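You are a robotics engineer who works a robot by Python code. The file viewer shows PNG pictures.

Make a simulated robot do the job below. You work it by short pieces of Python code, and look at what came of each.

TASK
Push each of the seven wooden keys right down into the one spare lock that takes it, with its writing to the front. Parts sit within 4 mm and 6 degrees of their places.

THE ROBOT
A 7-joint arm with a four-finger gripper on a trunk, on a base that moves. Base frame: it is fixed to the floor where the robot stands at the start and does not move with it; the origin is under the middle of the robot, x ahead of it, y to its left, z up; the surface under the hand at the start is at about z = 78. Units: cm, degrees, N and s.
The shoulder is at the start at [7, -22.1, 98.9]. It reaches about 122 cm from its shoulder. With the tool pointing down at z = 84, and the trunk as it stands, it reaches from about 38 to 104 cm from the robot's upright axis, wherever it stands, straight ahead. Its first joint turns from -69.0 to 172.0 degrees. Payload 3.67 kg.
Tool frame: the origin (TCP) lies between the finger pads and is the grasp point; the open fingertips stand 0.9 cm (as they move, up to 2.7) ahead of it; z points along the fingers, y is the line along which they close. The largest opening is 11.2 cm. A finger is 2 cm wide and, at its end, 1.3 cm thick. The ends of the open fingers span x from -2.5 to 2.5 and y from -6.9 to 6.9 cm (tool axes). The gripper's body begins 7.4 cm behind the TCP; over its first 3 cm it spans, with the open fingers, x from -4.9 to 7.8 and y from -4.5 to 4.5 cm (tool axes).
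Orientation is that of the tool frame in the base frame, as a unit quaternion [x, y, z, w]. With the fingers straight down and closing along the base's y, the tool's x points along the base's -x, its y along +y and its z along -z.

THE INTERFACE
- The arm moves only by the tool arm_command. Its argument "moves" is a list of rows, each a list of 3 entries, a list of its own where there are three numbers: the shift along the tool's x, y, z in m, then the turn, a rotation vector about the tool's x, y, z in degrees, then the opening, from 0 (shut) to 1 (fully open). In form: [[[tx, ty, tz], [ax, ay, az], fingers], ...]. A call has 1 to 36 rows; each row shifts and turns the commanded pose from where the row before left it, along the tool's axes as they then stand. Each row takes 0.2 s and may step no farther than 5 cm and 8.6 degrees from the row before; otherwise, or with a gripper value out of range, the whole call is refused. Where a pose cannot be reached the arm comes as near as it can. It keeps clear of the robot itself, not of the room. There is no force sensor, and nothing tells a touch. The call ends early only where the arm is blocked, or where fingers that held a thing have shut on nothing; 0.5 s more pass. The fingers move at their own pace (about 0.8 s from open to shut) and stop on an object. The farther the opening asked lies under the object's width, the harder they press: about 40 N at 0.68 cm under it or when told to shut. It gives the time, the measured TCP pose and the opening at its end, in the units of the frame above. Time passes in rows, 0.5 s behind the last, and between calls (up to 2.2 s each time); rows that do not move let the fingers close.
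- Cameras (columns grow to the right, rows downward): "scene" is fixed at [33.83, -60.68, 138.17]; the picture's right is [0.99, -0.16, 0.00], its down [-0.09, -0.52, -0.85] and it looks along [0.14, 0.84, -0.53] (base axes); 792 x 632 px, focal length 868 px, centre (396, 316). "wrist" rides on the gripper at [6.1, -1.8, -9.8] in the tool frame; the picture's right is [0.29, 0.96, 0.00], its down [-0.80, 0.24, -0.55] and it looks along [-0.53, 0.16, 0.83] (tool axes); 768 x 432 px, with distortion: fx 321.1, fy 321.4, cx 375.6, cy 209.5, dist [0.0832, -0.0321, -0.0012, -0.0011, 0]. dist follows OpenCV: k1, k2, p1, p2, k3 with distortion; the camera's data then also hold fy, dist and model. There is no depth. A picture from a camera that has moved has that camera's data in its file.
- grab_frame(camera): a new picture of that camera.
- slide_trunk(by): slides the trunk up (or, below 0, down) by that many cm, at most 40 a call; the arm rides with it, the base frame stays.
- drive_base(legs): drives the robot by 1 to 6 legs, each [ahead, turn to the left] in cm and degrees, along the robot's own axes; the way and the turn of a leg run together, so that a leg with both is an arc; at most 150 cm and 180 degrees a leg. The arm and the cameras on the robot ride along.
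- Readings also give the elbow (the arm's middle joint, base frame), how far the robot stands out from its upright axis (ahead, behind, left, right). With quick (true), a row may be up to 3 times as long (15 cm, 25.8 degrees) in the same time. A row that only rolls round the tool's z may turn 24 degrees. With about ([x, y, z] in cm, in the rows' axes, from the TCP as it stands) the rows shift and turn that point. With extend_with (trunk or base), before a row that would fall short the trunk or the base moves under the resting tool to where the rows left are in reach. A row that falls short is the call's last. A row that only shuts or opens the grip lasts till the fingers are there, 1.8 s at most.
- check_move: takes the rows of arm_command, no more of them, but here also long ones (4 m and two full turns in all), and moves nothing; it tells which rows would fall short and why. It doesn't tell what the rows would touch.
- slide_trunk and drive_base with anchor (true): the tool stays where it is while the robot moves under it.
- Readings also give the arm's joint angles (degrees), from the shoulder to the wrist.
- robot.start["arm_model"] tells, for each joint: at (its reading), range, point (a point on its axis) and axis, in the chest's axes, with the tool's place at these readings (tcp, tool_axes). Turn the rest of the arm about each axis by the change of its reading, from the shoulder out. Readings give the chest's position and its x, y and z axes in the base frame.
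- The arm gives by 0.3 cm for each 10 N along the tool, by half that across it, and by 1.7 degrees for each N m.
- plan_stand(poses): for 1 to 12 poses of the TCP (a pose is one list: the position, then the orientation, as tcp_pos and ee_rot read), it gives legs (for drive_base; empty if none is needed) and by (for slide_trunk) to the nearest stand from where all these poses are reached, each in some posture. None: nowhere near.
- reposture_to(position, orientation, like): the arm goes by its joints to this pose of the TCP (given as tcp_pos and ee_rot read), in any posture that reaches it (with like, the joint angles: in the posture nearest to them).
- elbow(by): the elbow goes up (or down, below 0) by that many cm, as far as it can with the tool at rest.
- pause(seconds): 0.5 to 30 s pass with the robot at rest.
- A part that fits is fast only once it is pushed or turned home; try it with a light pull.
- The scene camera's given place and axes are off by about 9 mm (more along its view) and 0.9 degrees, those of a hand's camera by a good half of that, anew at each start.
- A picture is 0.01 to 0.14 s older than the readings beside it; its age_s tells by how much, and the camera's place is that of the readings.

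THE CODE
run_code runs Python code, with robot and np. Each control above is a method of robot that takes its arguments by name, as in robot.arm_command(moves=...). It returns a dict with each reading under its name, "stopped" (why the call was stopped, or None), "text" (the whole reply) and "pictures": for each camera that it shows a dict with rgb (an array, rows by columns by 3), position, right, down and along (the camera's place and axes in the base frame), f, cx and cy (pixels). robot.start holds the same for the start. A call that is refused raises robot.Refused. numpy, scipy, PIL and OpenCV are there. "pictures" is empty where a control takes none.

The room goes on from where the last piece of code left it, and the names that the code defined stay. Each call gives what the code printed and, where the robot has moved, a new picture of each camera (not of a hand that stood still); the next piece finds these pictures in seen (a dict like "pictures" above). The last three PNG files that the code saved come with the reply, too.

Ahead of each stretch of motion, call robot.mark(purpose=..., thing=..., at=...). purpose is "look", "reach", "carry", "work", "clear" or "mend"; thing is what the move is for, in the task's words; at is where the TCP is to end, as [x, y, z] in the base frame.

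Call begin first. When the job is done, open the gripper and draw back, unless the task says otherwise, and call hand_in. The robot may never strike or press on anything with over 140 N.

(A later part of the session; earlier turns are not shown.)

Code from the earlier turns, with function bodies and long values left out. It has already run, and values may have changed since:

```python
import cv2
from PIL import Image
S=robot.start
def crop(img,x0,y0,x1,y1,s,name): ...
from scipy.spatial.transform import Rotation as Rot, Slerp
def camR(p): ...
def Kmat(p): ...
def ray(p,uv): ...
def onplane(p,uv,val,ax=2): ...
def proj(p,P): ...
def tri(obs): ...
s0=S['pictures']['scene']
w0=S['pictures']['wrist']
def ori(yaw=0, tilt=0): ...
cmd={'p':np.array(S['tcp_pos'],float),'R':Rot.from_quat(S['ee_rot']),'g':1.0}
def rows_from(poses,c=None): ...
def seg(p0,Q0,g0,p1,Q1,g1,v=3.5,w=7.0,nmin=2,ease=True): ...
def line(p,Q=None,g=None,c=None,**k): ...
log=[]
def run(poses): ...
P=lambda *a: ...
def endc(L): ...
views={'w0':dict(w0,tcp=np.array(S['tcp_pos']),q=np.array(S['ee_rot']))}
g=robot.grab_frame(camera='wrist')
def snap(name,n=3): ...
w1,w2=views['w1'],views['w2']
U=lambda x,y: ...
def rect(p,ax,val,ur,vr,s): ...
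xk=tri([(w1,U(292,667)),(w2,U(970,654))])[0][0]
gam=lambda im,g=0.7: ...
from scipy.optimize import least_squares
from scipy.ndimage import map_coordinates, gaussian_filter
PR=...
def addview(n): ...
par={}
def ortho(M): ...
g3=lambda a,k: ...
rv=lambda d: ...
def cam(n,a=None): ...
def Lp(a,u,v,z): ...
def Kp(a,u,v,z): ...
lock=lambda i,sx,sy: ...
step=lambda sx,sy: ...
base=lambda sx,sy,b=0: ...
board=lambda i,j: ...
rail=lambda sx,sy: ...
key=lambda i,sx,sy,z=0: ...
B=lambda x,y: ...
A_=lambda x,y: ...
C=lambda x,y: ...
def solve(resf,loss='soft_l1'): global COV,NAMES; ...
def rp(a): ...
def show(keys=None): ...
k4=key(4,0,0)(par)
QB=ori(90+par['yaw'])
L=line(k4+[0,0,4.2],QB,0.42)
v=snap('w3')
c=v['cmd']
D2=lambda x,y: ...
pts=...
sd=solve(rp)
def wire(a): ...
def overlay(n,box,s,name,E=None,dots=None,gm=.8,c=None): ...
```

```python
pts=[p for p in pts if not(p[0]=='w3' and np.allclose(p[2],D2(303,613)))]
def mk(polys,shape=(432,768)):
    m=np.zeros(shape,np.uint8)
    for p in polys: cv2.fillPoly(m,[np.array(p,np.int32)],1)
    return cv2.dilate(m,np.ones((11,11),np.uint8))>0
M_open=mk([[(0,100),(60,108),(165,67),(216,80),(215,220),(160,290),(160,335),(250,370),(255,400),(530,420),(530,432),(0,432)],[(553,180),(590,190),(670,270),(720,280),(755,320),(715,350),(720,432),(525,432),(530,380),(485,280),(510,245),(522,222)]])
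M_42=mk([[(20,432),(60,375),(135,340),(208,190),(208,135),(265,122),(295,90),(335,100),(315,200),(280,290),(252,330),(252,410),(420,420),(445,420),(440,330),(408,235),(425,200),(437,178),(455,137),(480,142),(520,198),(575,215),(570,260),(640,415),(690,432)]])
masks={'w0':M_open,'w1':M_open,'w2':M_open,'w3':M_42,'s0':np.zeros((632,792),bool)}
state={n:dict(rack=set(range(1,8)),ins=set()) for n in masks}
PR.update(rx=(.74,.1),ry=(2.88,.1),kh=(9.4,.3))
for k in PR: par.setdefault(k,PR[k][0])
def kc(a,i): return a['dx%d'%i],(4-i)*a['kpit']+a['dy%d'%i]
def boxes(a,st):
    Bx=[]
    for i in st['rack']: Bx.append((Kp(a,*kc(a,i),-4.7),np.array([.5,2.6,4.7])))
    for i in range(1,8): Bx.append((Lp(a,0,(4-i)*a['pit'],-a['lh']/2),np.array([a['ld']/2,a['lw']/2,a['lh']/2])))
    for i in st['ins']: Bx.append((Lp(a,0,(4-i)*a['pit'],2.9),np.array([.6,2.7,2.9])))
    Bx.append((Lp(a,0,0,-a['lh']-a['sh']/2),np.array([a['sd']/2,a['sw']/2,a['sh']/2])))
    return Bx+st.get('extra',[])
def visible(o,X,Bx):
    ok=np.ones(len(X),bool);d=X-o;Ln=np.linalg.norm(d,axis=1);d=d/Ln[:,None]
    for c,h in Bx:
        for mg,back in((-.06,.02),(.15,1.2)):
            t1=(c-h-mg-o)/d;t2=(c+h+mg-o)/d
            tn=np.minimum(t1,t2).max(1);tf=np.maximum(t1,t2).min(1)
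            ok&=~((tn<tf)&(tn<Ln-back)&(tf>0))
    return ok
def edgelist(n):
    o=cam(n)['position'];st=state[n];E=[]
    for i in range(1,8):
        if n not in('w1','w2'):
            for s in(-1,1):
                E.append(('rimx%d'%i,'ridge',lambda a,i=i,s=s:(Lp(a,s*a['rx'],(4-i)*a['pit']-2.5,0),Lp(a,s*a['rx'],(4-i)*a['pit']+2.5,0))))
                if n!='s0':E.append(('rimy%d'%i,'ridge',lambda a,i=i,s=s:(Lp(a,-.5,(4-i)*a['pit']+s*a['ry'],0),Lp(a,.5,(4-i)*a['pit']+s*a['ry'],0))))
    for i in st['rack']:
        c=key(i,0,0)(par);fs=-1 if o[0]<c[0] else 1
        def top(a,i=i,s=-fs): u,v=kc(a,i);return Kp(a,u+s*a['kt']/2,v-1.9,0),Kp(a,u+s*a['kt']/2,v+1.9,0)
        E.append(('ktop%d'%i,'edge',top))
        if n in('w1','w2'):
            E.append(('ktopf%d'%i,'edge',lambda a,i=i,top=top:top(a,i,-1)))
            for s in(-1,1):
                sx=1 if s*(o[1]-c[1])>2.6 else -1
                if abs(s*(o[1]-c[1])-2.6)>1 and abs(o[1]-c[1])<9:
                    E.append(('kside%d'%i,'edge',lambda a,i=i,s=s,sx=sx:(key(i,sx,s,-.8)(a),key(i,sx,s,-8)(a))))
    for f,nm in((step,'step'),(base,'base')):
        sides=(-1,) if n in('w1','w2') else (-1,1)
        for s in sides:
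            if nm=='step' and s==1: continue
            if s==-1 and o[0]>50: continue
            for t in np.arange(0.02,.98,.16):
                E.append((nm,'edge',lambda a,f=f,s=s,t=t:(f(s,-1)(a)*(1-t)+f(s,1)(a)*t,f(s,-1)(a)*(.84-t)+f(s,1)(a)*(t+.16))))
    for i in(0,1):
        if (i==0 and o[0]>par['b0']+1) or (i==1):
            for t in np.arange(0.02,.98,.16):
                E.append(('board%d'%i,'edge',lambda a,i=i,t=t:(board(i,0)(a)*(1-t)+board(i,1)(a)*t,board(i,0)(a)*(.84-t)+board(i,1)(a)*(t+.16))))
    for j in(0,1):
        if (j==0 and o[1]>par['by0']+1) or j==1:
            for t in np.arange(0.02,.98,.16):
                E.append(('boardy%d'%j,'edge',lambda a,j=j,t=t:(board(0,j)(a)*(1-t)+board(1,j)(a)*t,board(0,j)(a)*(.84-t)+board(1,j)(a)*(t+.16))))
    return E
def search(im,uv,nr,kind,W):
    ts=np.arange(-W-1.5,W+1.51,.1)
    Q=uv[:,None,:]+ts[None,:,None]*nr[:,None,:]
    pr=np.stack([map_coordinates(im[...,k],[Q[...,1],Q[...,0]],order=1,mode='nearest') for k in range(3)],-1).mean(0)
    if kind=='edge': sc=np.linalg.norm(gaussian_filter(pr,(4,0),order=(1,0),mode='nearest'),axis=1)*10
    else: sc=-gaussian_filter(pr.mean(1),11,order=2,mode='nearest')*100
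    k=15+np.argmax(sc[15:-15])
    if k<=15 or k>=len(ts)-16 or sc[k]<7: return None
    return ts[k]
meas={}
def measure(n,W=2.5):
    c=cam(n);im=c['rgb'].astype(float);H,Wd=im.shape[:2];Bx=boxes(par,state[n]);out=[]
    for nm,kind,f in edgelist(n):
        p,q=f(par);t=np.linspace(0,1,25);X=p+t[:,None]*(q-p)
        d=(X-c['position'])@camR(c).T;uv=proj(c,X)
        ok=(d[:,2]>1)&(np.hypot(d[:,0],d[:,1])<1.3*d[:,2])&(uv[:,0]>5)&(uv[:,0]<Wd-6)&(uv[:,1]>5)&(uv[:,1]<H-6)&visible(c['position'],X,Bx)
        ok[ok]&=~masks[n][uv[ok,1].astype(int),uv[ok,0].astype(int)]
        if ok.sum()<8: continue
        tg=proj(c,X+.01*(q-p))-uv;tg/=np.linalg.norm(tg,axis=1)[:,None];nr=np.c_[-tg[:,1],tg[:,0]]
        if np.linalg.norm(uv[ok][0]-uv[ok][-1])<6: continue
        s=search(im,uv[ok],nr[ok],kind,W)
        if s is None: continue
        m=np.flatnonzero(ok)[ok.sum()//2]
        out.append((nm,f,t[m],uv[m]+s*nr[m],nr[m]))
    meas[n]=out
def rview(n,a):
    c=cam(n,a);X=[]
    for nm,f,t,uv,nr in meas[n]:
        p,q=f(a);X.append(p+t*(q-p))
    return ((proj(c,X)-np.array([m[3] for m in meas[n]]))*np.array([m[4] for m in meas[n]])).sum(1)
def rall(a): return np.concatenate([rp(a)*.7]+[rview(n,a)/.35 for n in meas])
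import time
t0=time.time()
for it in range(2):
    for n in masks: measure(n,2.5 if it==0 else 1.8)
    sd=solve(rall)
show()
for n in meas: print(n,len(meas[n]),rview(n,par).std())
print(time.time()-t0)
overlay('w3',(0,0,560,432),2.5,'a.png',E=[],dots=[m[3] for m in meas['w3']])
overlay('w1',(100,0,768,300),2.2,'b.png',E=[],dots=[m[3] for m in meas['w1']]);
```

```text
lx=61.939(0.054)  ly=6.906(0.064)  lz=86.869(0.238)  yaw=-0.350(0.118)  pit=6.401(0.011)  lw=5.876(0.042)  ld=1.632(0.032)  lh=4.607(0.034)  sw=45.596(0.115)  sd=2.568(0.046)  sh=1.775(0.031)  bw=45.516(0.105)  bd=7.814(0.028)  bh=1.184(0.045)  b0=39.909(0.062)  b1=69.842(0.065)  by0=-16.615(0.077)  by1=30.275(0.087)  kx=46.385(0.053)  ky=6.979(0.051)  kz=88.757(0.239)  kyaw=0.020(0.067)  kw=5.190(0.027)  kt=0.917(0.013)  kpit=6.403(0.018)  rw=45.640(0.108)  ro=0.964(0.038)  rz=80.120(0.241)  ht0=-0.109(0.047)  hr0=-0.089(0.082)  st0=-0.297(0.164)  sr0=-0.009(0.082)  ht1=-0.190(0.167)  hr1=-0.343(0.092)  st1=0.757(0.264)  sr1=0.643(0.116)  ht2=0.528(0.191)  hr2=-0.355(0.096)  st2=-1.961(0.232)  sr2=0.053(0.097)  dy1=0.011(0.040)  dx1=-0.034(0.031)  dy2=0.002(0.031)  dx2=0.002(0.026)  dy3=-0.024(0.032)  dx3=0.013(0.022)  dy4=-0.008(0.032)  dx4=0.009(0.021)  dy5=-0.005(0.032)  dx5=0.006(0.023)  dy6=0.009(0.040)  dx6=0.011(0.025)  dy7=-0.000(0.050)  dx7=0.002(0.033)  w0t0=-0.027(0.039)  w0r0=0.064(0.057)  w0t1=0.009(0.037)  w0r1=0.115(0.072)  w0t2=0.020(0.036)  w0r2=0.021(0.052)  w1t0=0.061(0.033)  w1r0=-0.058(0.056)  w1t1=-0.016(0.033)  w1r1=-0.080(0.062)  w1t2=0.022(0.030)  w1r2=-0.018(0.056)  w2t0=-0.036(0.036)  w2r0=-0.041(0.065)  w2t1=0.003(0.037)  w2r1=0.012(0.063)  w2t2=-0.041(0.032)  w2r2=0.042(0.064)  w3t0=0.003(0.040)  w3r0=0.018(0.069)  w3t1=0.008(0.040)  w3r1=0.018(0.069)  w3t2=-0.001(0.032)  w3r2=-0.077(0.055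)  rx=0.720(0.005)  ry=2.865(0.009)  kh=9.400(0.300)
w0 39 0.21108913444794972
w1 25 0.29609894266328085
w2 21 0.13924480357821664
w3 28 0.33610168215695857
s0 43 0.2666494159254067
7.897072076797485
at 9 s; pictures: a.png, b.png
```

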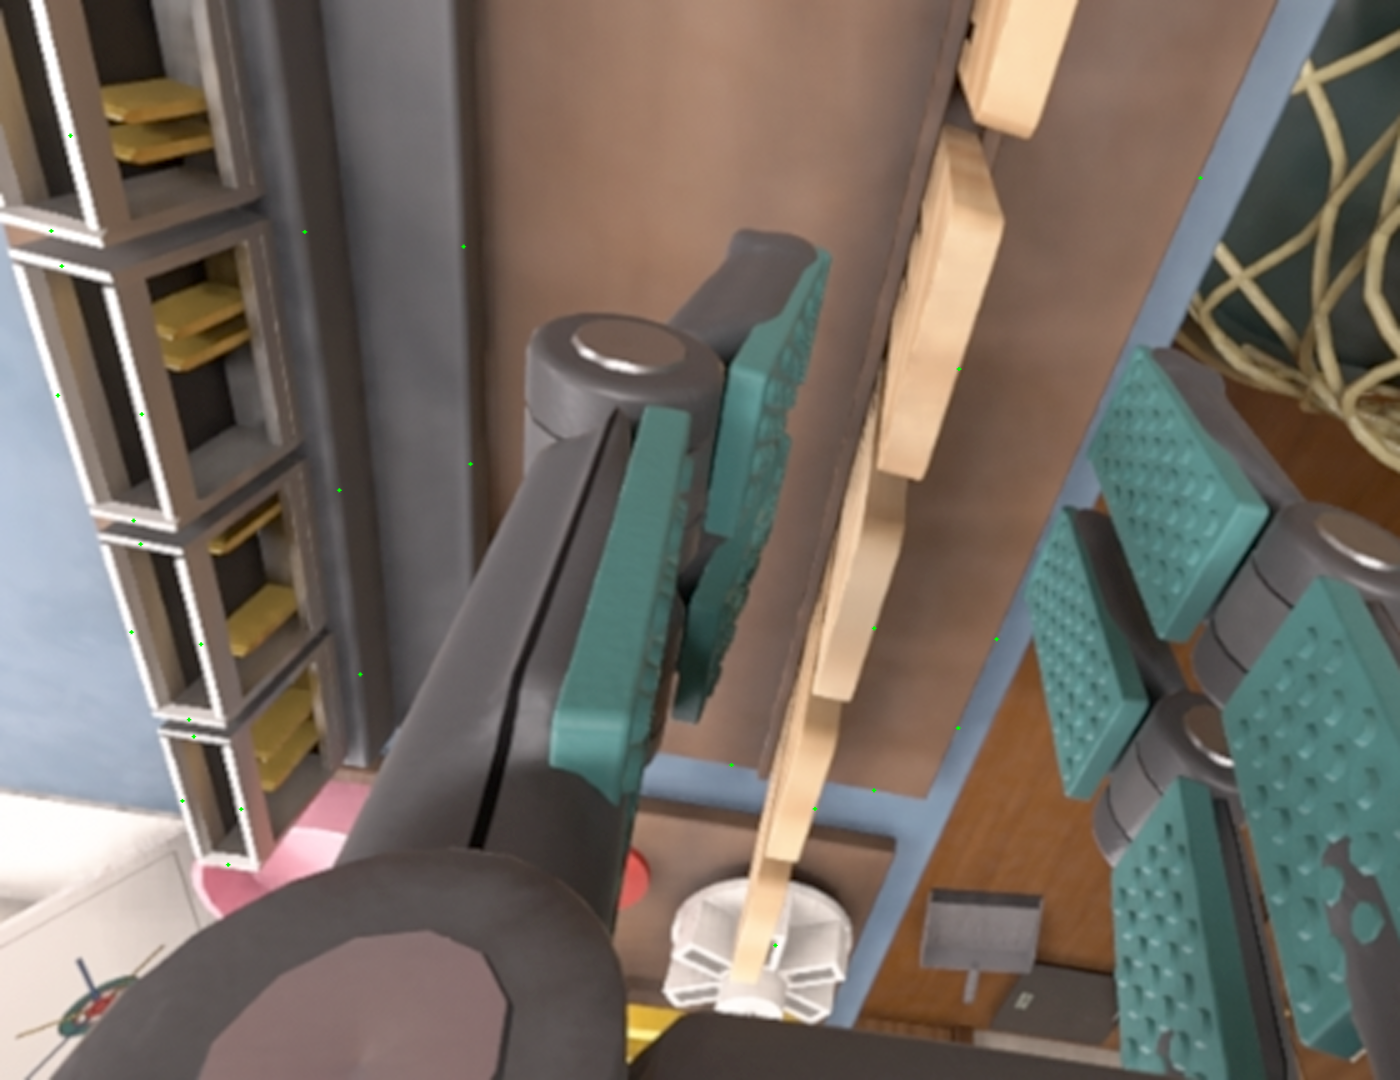

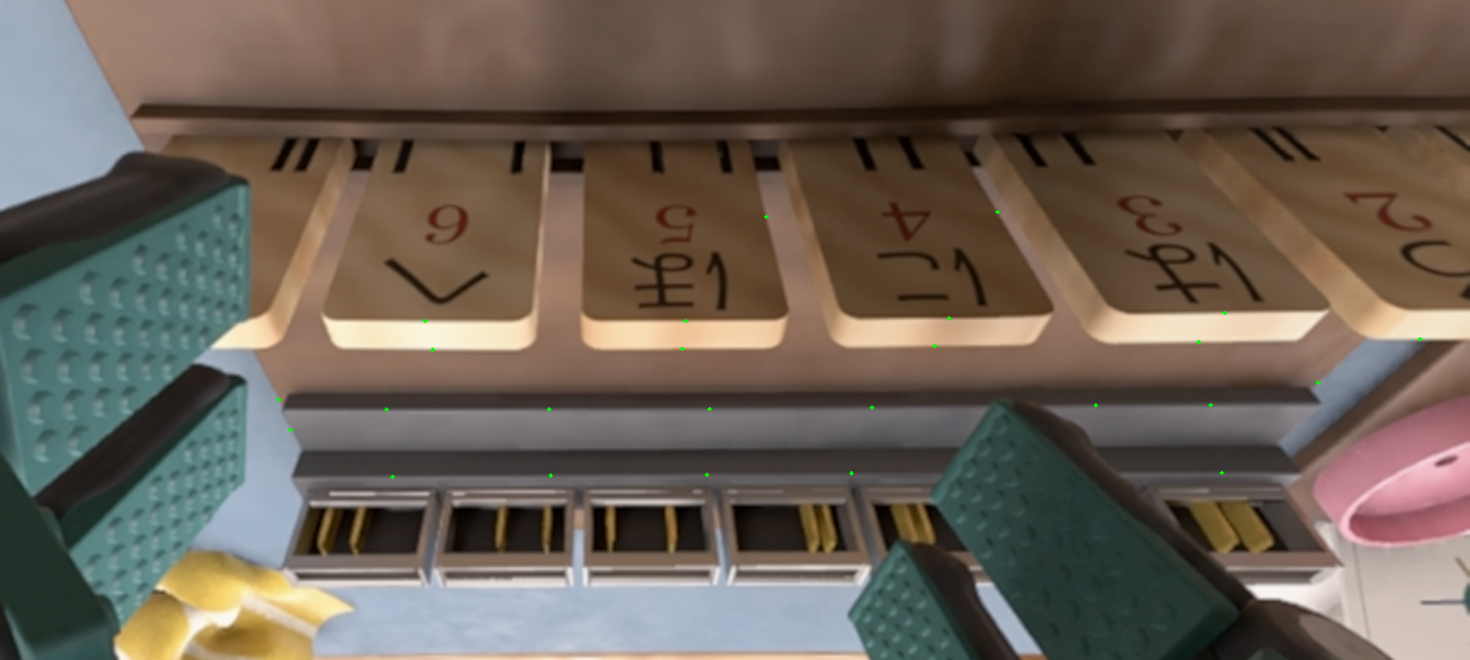

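```python
am=S['arm_model']
Rt0=ortho(np.array(am['tool_axes']).T)
Rct=ortho(camR(w0))@Rt0   # rows: camera axes in the tool frame
pct=np.array([6.08,-1.82,-9.8])
def toolpose(c):
    Rt=ortho(camR(c)).T@Rct
    return np.array(c['position'])-Rt@pct,Rot.from_matrix(Rt)
def fk(q,r):
    p=np.array(am['tcp'],float);R=Rot.from_matrix(Rt0)
    for i in range(6,-1,-1):
        ax=np.array(am['axis'][i]);D=Rot.from_rotvec(ax/np.linalg.norm(ax)*np.radians(q[i]-am['at'][i]));o=np.array(am['point'][i])
        p=o+D.apply(p-o);R=D*R
    Cx=Rot.from_matrix(ortho(np.array(r['chest axes']).T))
    return np.array(r['chest position'])+Cx.apply(p),Cx*R
for n,(c,r) in zip(('w1','w2','w3'),log):
    p,R=toolpose(views[n]);p2,R2=fk(r['joint angles'],r)
    print(n,p-c['p'],(R*c['R'].inv()).as_rotvec(degrees=True),'| fk',p2-c['p'],(R2*c['R'].inv()).as_rotvec(degrees=True),r['chest position'],r['elbow'])
p,R=toolpose(w0);print(p-S['tcp_pos'],(R*Rot.from_quat(S['ee_rot']).inv()).as_rotvec(degrees=True))
# finger pad corners in the tool frame, with the calibrated camera
def camtool(n='w3',a=None):
    a=a or par;c=dict(views[n]);R2=rv(g3(a,'hr'))@Rct
    c.update(position=pct+g3(a,'ht')@Rct,right=R2[0],down=R2[1],along=R2[2]);return c
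ct=camtool();print(ct['position'])
print(onplane(ct,[D2(912,280),D2(870,350),D2(928,510),D2(992,405),D2(850,408),D2(820,455),D2(853,636),D2(901,563)],4.67/2,1))
print(onplane(ct,[U(428,498),U(490,413),U(518,372),U(565,305)],11.18/2,1))
print(onplane(ct,[U(1110,697),U(1110,572),U(1113,515),U(1113,425)],-11.18/2,1))
```

```text
w1 [ 0.08   0.167 -0.048] [-0.123  0.186  0.002] | fk [ 0.22   0.191 -0.012] [-0.015  0.185 -0.123] [0.14, 0.01, 98.93] [18.52, -32.45, 148.81]
w2 [ 0.11   0.16  -0.021] [-0.225  0.266  0.038] | fk [ 0.082  0.214 -0.135] [-0.187  0.297  0.024] [0.13, 0.03, 98.94] [32.36, -19.88, 144.49]
w3 [0.062 0.078 0.168] [-0.275  0.058 -0.025] | fk [0.142 0.16  0.093] [-0.242 -0.031 -0.056] [0.16, 0.01, 98.91] [47.17, -38.84, 127.67]
[0.032 0.081 0.031] [-0.132 -0.017 -0.075]
[ 5.921 -1.886 -9.255]
[[ 2.503  2.335  2.171]
 [ 0.712  2.335  2.699]
 [ 0.75   2.335 -2.307]
 [ 2.606  2.335 -2.333]
 [-0.544  2.335  2.35 ]
 [-2.269  2.335  2.893]
 [-2.153  2.335 -2.274]
 [-0.246  2.335 -2.406]]
[[ 2.474  5.59   0.592]
 [ 0.545  5.59   0.654]
 [-0.498  5.59   0.65 ]
 [-2.47   5.59   0.689]]
[[ 2.558 -5.59   0.496]
 [ 0.614 -5.59   0.529]
 [-0.383 -5.59   0.444]
 [-2.33  -5.59   0.526]]
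at 9 s; pictures: none, as the robot has not moved
```

```python
cmd['p']=cmd['p']+[.08,.12,.04];cmd['R']=Rot.from_rotvec([-.22,.13,0],degrees=True)*cmd['R']
QB=ori(90+par['yaw']);ZG=87.9
fl=lambda p:[round(float(x),2) for x in p]
def hold(n=1,g=None,c=None):
    c=c or cmd;return [(c['p'].copy(),c['R'],c['g'] if g is None else g)]*n
k=key(4,0,0)(par);tg=P(k[0],k[1],ZG)
robot.mark(purpose='reach',thing='wooden key 4',at=fl(tg))
L=line(tg,QB,0.22,v=2.0);L+=hold(1,0,endc(L))
r=run(L);v=snap('w4')
def rest(n):
    p,R=toolpose(views[n]);c=views[n]['cmd'];print(n,'tool',p,'err',p-c['p'],(R*c['R'].inv()).as_rotvec(degrees=True));return p,R
rest('w4')
overlay('w4',(0,0,560,432),2.5,'a.png');
```

```text
t 10.8 stopped None tcp [46.36, 6.95, 87.92] err [-0.034 -0.021  0.02 ] rot err [ 0.162 -0.    -0.136] open 0.89 q [122.7, 22.5, 74.1, 128.5, -66.8, -70.3, 8.1]
w4 tool [46.338  7.006 87.965] err [-0.056  0.035  0.065] [ 0.2    0.131 -0.026]
at 11 s; pictures: scene, wrist, a.png
```

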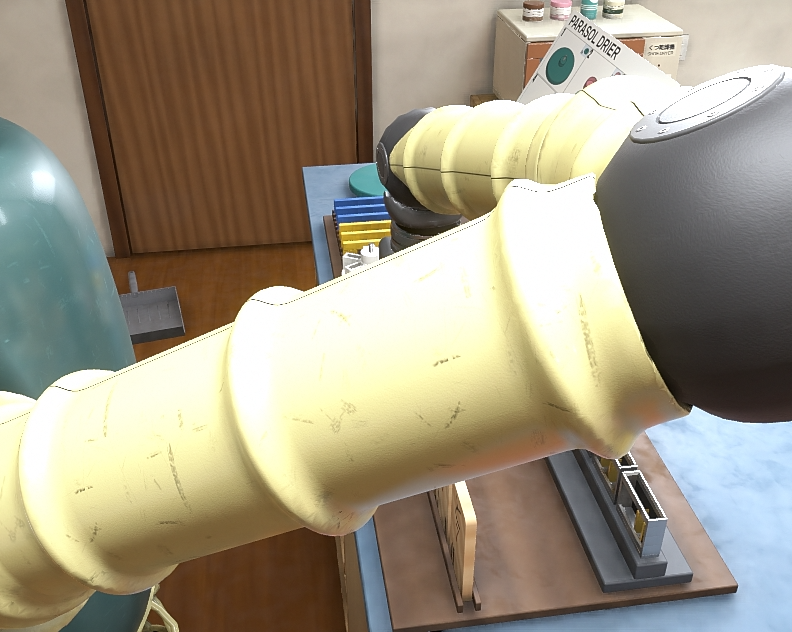

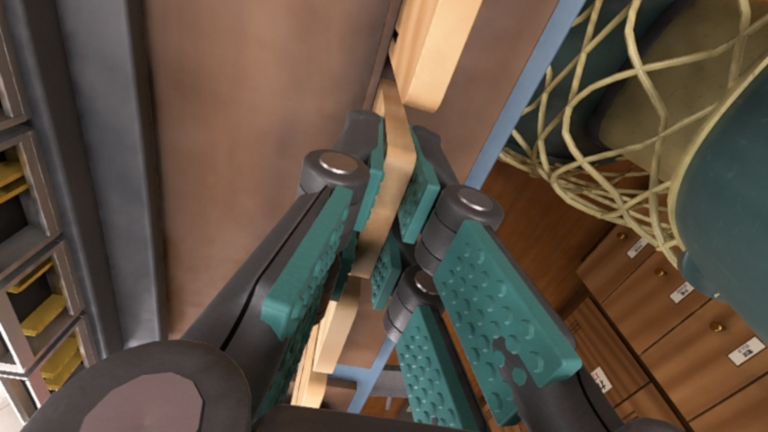

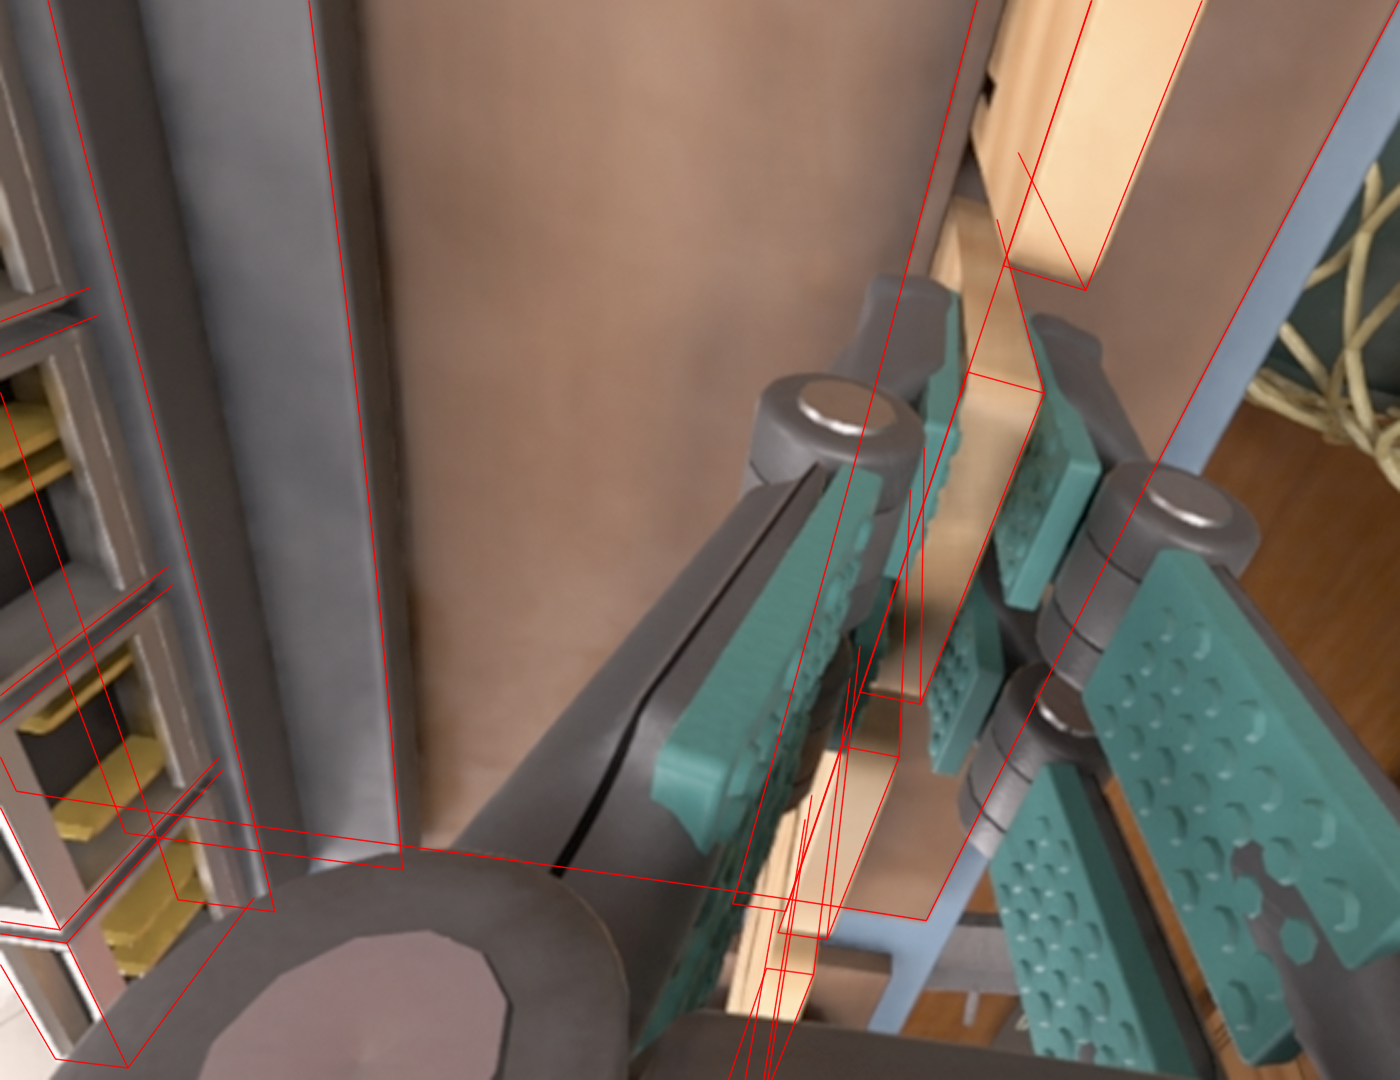

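```python
from math import comb
def bez(ctrl,Q1=None,g=None,v=3.6,c=None):
    c=c or cmd;ctrl=np.array([c['p']]+[np.array(x,float) for x in ctrl]);m=len(ctrl)-1
    t=np.linspace(0,1,600)[:,None];X=sum(comb(m,i)*t**i*(1-t)**(m-i)*ctrl[i] for i in range(m+1))
    s=np.r_[0,np.cumsum(np.linalg.norm(np.diff(X,axis=0),axis=1))]
    n=max(3,int(np.ceil(1.4*s[-1]/v)));u=np.arange(1,n+1)/n;e=np.clip(.2*u+.8*(3*u*u-2*u**3),0,1)
    sl=Slerp([0,1],Rot.concatenate([c['R'],c['R'] if Q1 is None else Q1]));g=c['g'] if g is None else g
    return [(np.array([np.interp(x*s[-1],s,X[:,k]) for k in range(3)]),sl(x),g) for x in e]
rack=set(range(1,8));ins=set()
def lockc(i): return Lp(par,0,(4-i)*par['pit'],0)
def clearance(L,off,half,skip=0):
    X=np.array([cmd['p']]+[l[0] for l in L]);X=np.concatenate([np.linspace(X[i],X[i+1],12) for i in range(len(X)-1)])+off
    return min(np.linalg.norm(np.maximum(np.abs(X-c)-h-half,0),axis=1).min() for c,h in boxes(par,dict(rack=rack,ins=ins)))
ZH=96.3
def carry_path(j,dxy=(0,0)):
    p=cmd['p'];l=lockc(j)+[dxy[0],dxy[1],0]
    return bez([(p[0],p[1],95),(p[0]+2,p[1],100),(l[0]-8,l[1],98),(l[0]-1,l[1],98.8),(l[0],l[1],ZH)],QB,v=4.2)
rack.discard(4)
L=carry_path(1);print(len(L),clearance(L,P(0,0,-3.9),P(.45,2.6,4.75)));print(np.array([l[0] for l in L]))
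print(robot.check_move(moves=rows_from(L))['text'])
robot.mark(purpose='carry',thing='wooden key 4',at=fl([*lockc(1)[:2],91.2]))
r=run(L);snap('w5');rest('w5')
overlay('w5',(320,30,470,190),8,'a.png',E=[]);overlay('w5',(320,30,470,190),8,'b.png');
```

```text
11 0.016316010212626075
[[46.417  6.978 89.071]
 [46.617  7.144 91.256]
 [47.334  8.141 93.971]
 [48.746 10.566 96.144]
 [50.568 13.802 97.384]
 [52.621 17.222 97.998]
 [54.832 20.454 98.213]
 [57.133 23.192 98.142]
 [59.396 25.131 97.809]
 [61.277 26.014 97.137]
 [62.057 26.108 96.3  ]]
every row is in reach
t 13.5 stopped None tcp [61.92, 26.1, 96.4] err [-0.137 -0.008  0.1  ] rot err [ 0.162 -0.    -0.136] open 0.89 q [120.2, 2.4, 78.0, 90.6, -59.5, -80.5, -7.2]
w5 tool [61.933 26.185 96.29 ] err [-0.124  0.078 -0.01 ] [ 0.181  0.039 -0.116]
at 14 s; pictures: scene, wrist, a.png, b.png
```

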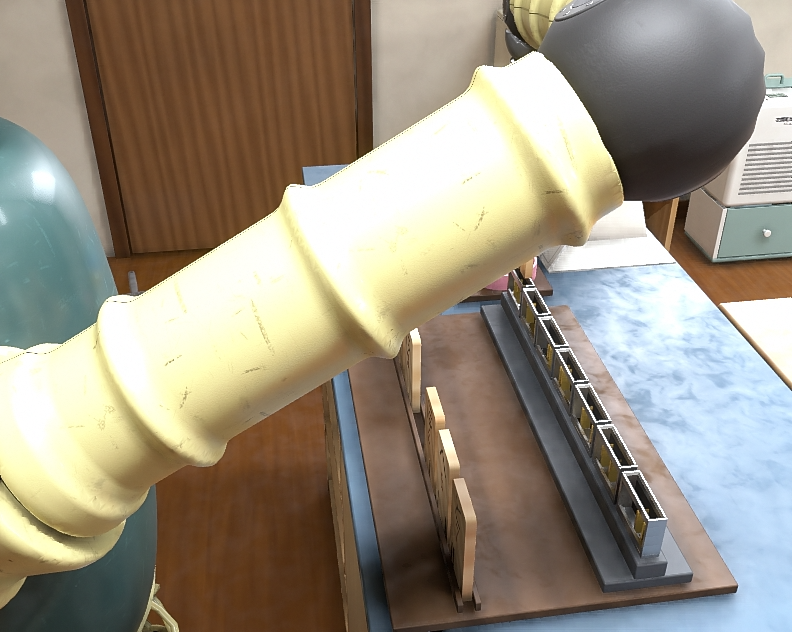

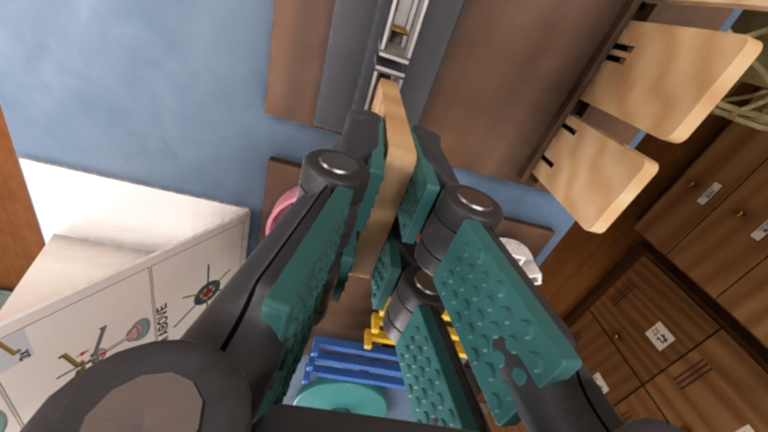

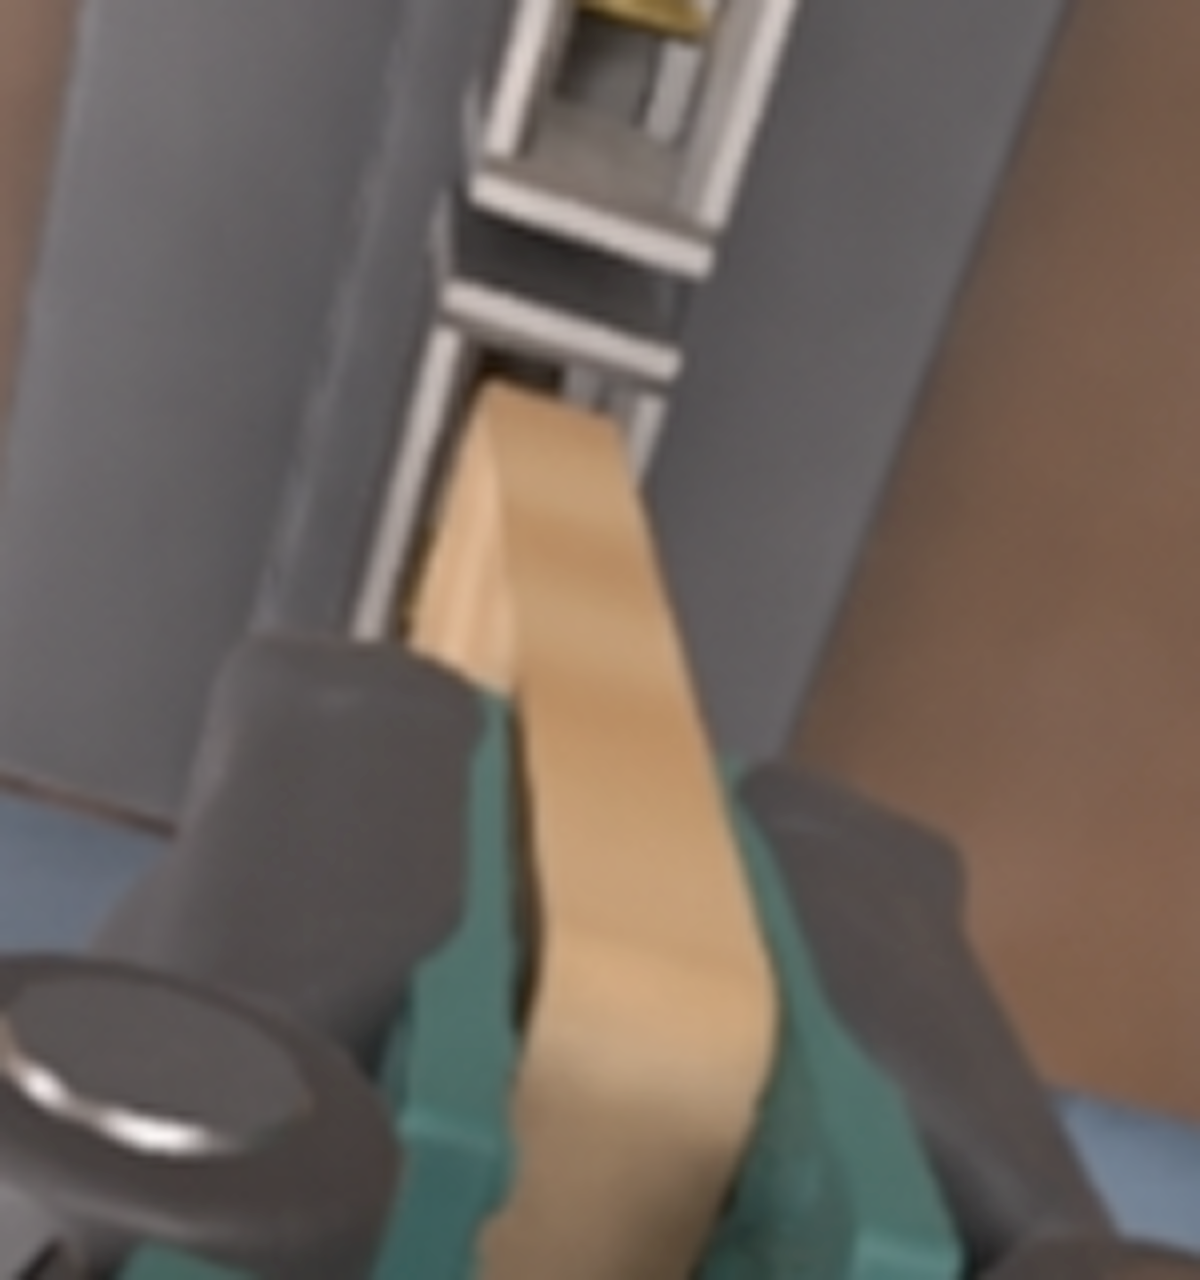

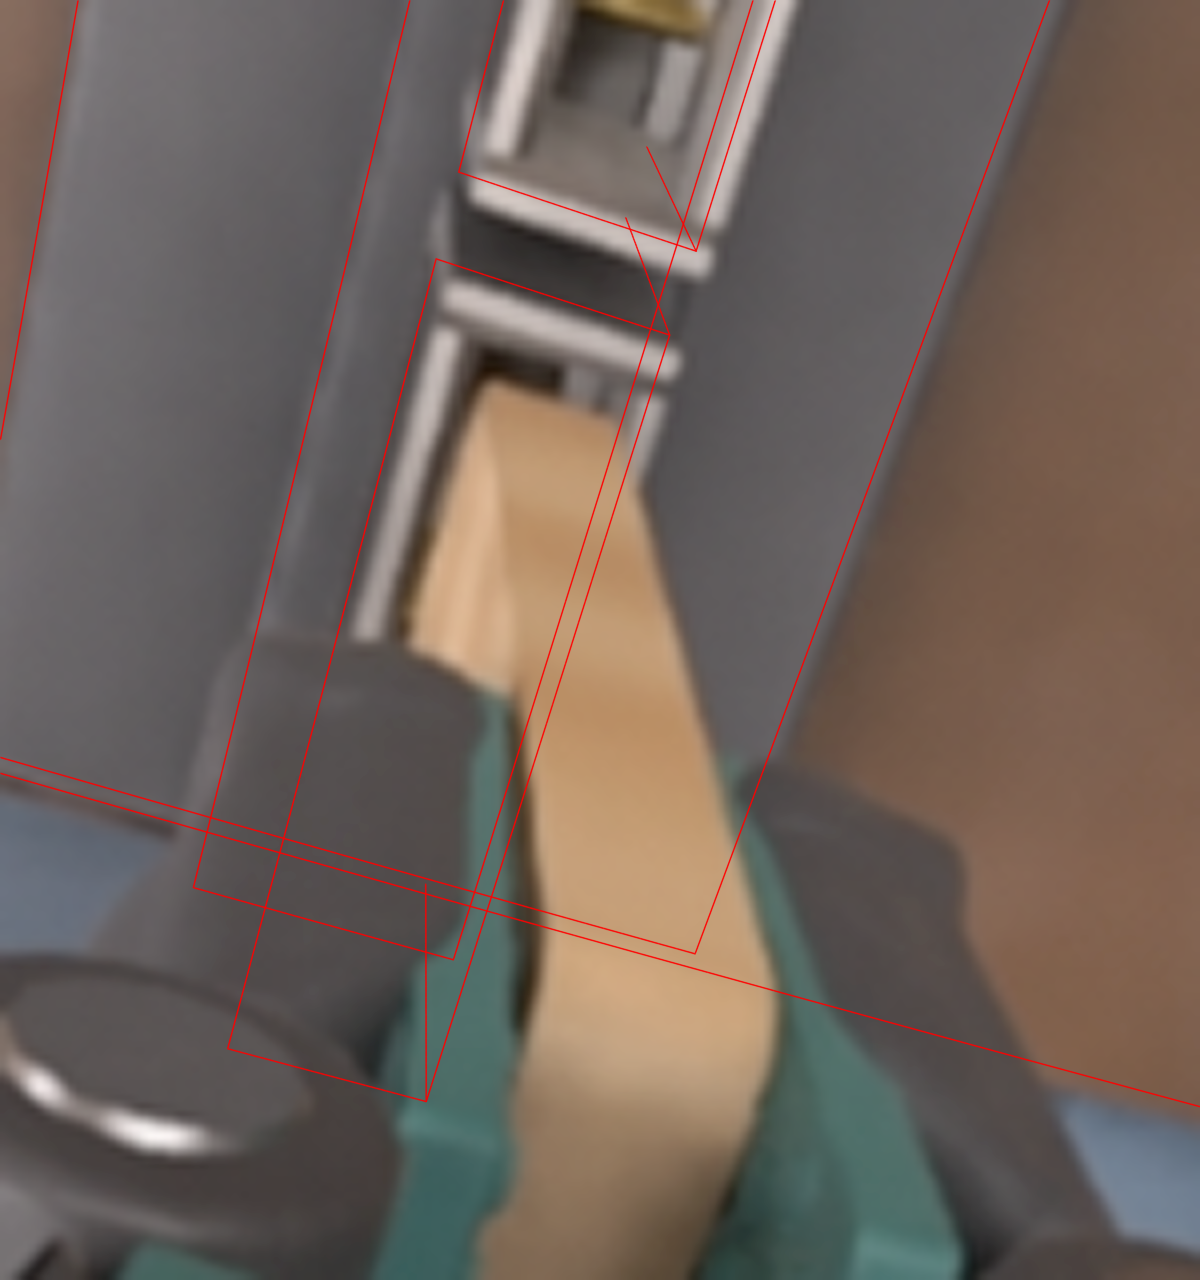

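```python
M_cl=mk([[(20,432),(60,375),(135,340),(180,338),(298,192),(300,152),(335,145),(347,108),(370,108),(378,78),(400,80),(410,124),(442,132),(458,182),(505,200),(500,235),(600,400),(690,432),(362,432),(390,345),(383,310),(370,300),(372,280),(348,280),(340,305),(325,310),(290,400),(365,408),(365,432)]])
M_cl2=M_cl.copy()
masks['w4']=M_cl;masks['w5']=M_cl
state['w4']=dict(rack=set(rack),ins=set());state['w5']=dict(rack=set(rack),ins=set())
addview('w4');addview('w5')
for k in PR:
    if k[0]=='w' and k[-2]=='t': PR[k]=(0,.06)
Z8=lambda x,y:(320+(x-3.5)/8,30+(y-3.5)/8)
pts+=[('w5',lambda a:Lp(a,0,3*a['pit']-a['ry'],0),Z8(561,328)),('w5',lambda a:Lp(a,0,2*a['pit']+a['ry'],0),Z8(592,225))]
sd=solve(rall)
for it in range(2):
    for n in masks: measure(n,2.5 if it==0 else 1.8)
    sd=solve(rall)
show()
for n in meas: print(n,len(meas[n]),rview(n,par).std())
overlay('w5',(480,0,768,250),5,'a.png',dots=[m[3] for m in meas['w5']])
a=s0['rgb'][315:425,385:445];b=views['w5']['scene'][315:425,385:445]
Image.fromarray(cv2.resize(np.hstack([a,b]),None,fx=9,fy=9,interpolation=cv2.INTER_CUBIC)).save('b.png')
def carried(n0,i,n1):
    # key i as it stood in view n0, carried rigidly with the camera to view n1
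    c0,c1=cam(n0),cam(n1)
    T=lambda X:c1['position']+((X-c0['position'])@camR(c0).T)@camR(c1)
    return lambda sx,sy,z:T(key(i,sx,sy,z)(par))
KH=par['kz']-board(0,0)(par)[2];print('KH',KH)
f=carried('w4',4,'w5');print('bottom',f(0,0,-KH)-lockc(1),'top',f(0,0,0)-lockc(1))
def keywire(f,col=(0,0,255)):
    E=[]
    for sx in(-1,1):
        E+=[(f(sx,-1,0),f(sx,-1,-KH),col),(f(sx,-1,0),f(sx,1,0),col)]
    return E+[(f(1,-1,-KH),f(1,1,-KH),col),(f(1,-1,-KH+.5),f(-1,-1,-KH+.5),col),(f(1,1,-.1),f(-1,1,-.1),col)]
overlay('w5',(320,30,470,300),5,'c.png',E=wire(par)[:24]+keywire(f));
```

```text
lx=61.859(0.051)  ly=6.978(0.057)  lz=87.095(0.241)  yaw=-0.218(0.109)  pit=6.403(0.011)  lw=5.874(0.042)  ld=1.637(0.032)  lh=4.620(0.032)  sw=45.611(0.116)  sd=2.577(0.046)  sh=1.768(0.030)  bw=45.538(0.106)  bd=7.816(0.025)  bh=1.236(0.037)  b0=39.811(0.056)  b1=69.792(0.062)  by0=-16.525(0.076)  by1=30.433(0.073)  kx=46.321(0.050)  ky=7.017(0.049)  kz=88.972(0.240)  kyaw=0.015(0.067)  kw=5.198(0.027)  kt=0.913(0.013)  kpit=6.411(0.019)  rw=45.667(0.111)  ro=0.966(0.038)  rz=80.339(0.246)  ht0=-0.113(0.048)  hr0=-0.139(0.058)  st0=-0.164(0.165)  sr0=-0.024(0.079)  ht1=-0.049(0.168)  hr1=-0.507(0.083)  st1=0.585(0.259)  sr1=0.782(0.108)  ht2=0.341(0.187)  hr2=-0.255(0.089)  st2=-2.061(0.225)  sr2=0.098(0.089)  dy1=0.009(0.040)  dx1=-0.027(0.030)  dy2=-0.002(0.031)  dx2=-0.001(0.025)  dy3=-0.016(0.033)  dx3=0.009(0.022)  dy4=-0.015(0.031)  dx4=0.007(0.021)  dy5=-0.008(0.032)  dx5=0.015(0.021)  dy6=0.007(0.040)  dx6=0.015(0.025)  dy7=0.000(0.050)  dx7=0.001(0.033)  w0t0=-0.031(0.054)  w0r0=0.019(0.056)  w0t1=0.026(0.050)  w0r1=0.067(0.070)  w0t2=0.024(0.049)  w0r2=-0.011(0.048)  w1t0=0.084(0.044)  w1r0=-0.044(0.055)  w1t1=-0.039(0.044)  w1r1=-0.066(0.060)  w1t2=0.031(0.036)  w1r2=-0.028(0.053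)  w2t0=-0.059(0.049)  w2r0=-0.028(0.064)  w2t1=0.013(0.051)  w2r1=0.006(0.062)  w2t2=-0.042(0.039)  w2r2=-0.010(0.062)  w3t0=-0.033(0.039)  w3r0=0.116(0.060)  w3t1=0.054(0.042)  w3r1=0.013(0.061)  w3t2=-0.010(0.034)  w3r2=-0.109(0.050)  rx=0.718(0.005)  ry=2.872(0.008)  kh=9.400(0.300)  w4t0=0.022(0.039)  w4r0=-0.136(0.061)  w4t1=-0.028(0.045)  w4r1=-0.014(0.062)  w4t2=0.040(0.035)  w4r2=0.077(0.052)  w5t0=0.020(0.046)  w5r0=-0.005(0.073)  w5t1=-0.016(0.047)  w5r1=0.061(0.069)  w5t2=-0.045(0.038)  w5r2=0.061(0.066)
w0 39 0.21895885383952843
w1 26 0.30363888611490775
w2 23 0.21585742156612098
w3 28 0.3379485945845487
s0 43 0.2959852450848525
w4 16 0.5827736319056321
w5 11 0.2696272157549996
KH 9.501294887055238
bottom [-0.009  0.025  0.616] top [-0.011  0.007 10.118]
at 14 s; pictures: a.png, b.png, c.png
```

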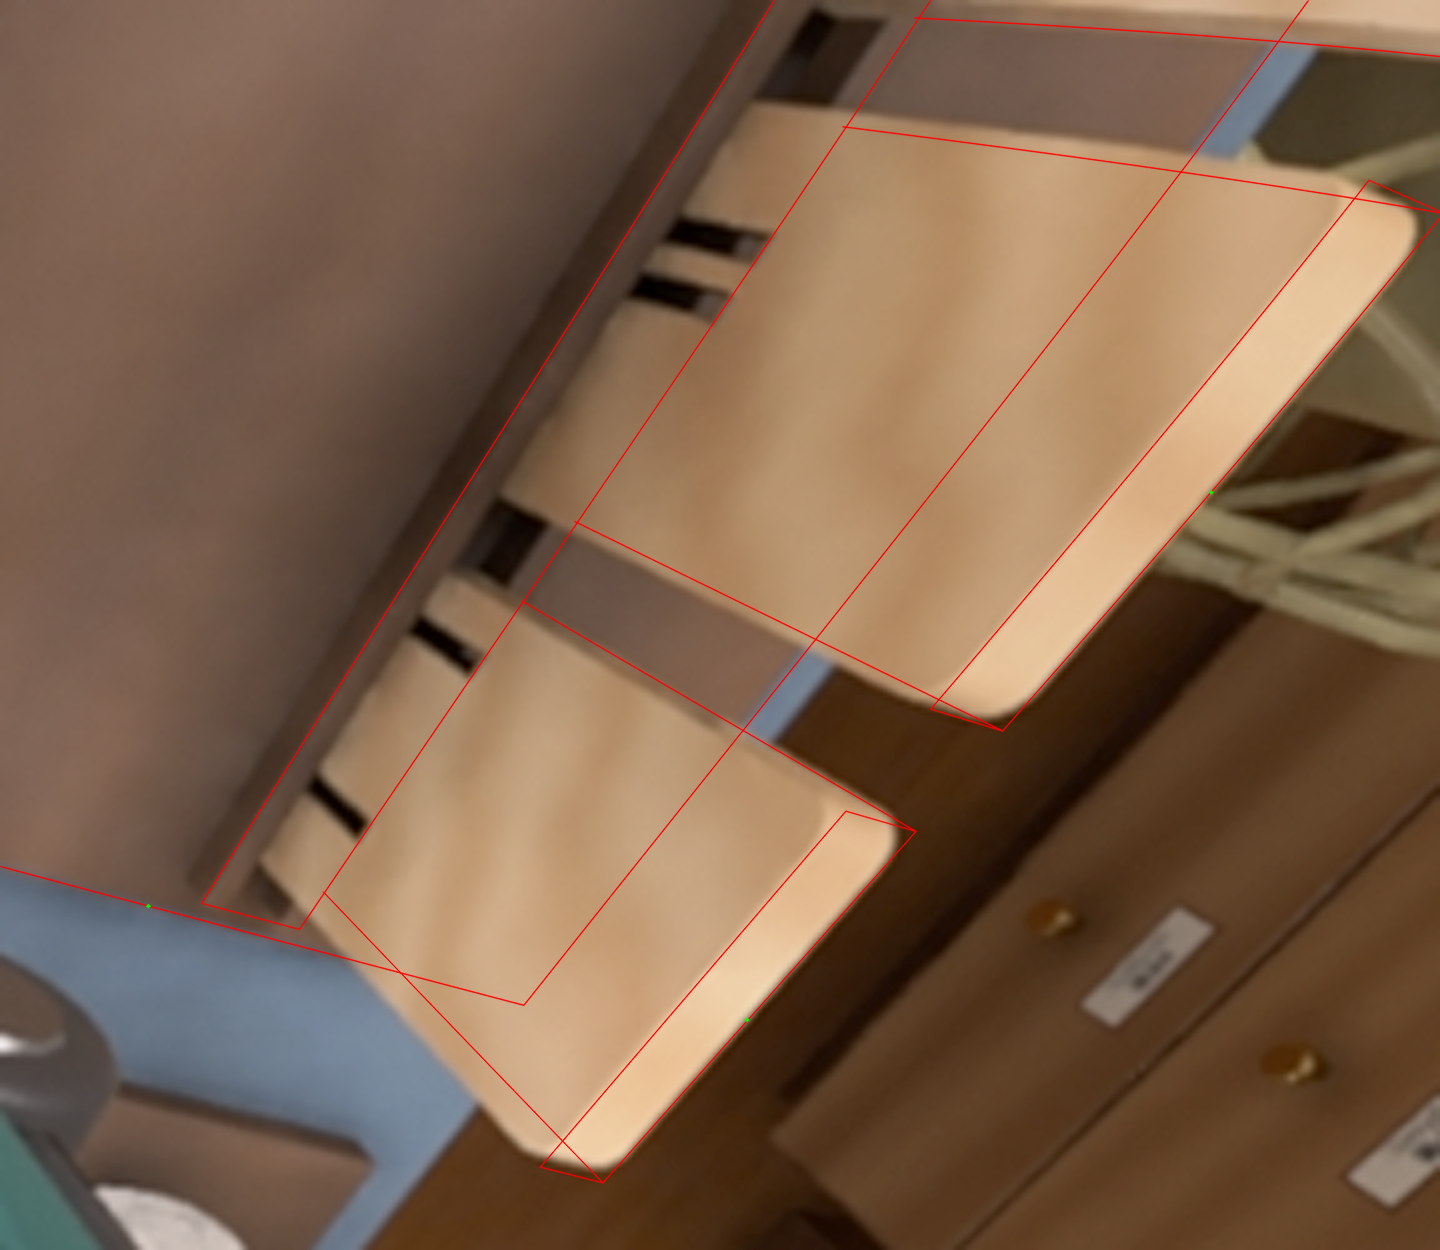

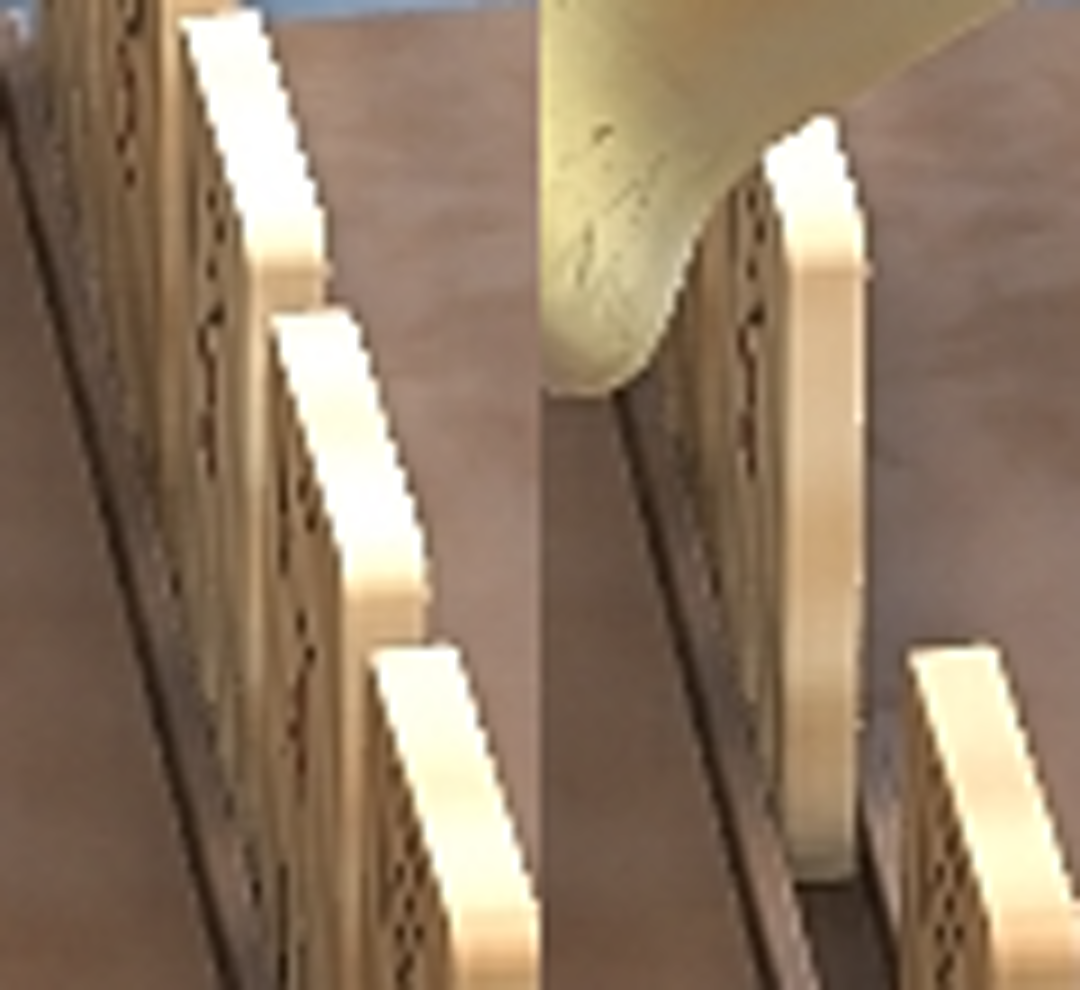

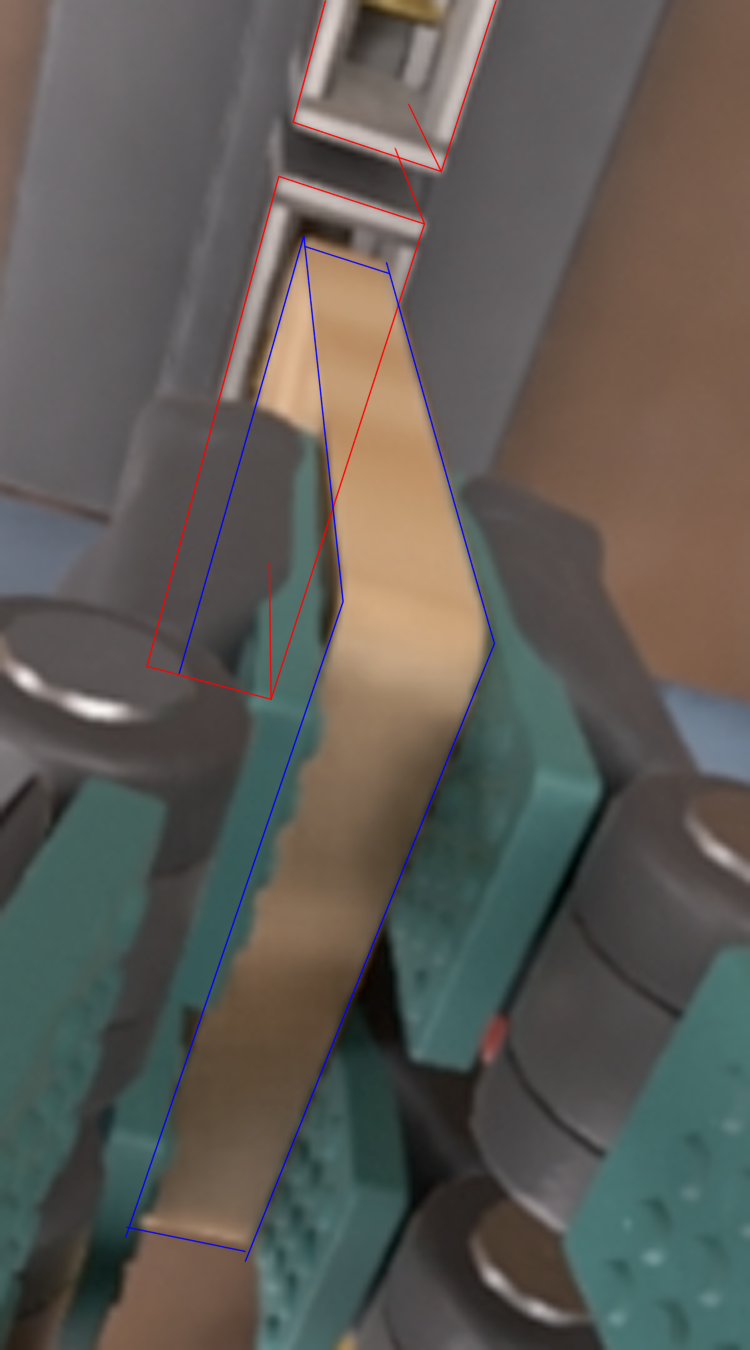

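```python
def down(z1,dxy=(0,0),prof=(.08,.17,.28,.43,.60,.75,.87,.95,1)):
    p=cmd['p'].copy();return [(P(p[0]+dxy[0],p[1]+dxy[1],p[2]+(z1-p[2])*t),cmd['R'],0) for t in prof]
robot.mark(purpose='work',thing='wooden key 4 into its spare lock',at=fl([*cmd['p'][:2],91.4]))
r=run(down(90.9));snap('w6');rest('w6')
masks['w6']=M_cl;state['w6']=dict(rack=set(rack),ins=set())
f=carried('w4',4,'w6');print('bottom',f(0,0,-KH)-lockc(1),'top',f(0,0,0)-lockc(1))
overlay('w6',(320,0,470,300),4,'c.png',E=wire(par)[:24]+keywire(f));
```

```text
t 15.6 stopped None tcp [61.87, 26.03, 91.58] err [-0.187 -0.078  0.68 ] rot err [ 0.243 -0.082  0.026] open 0.89 q [118.1, 2.1, 75.6, 92.4, -61.8, -77.0, -6.2]
w6 tool [62.149 26.147 91.684] err [0.092 0.04  0.784] [ 0.164 -0.099  0.049]
bottom [ 0.217  0.002 -3.945] top [ 0.181 -0.015  5.556]
at 16 s; pictures: scene, wrist, c.png
```

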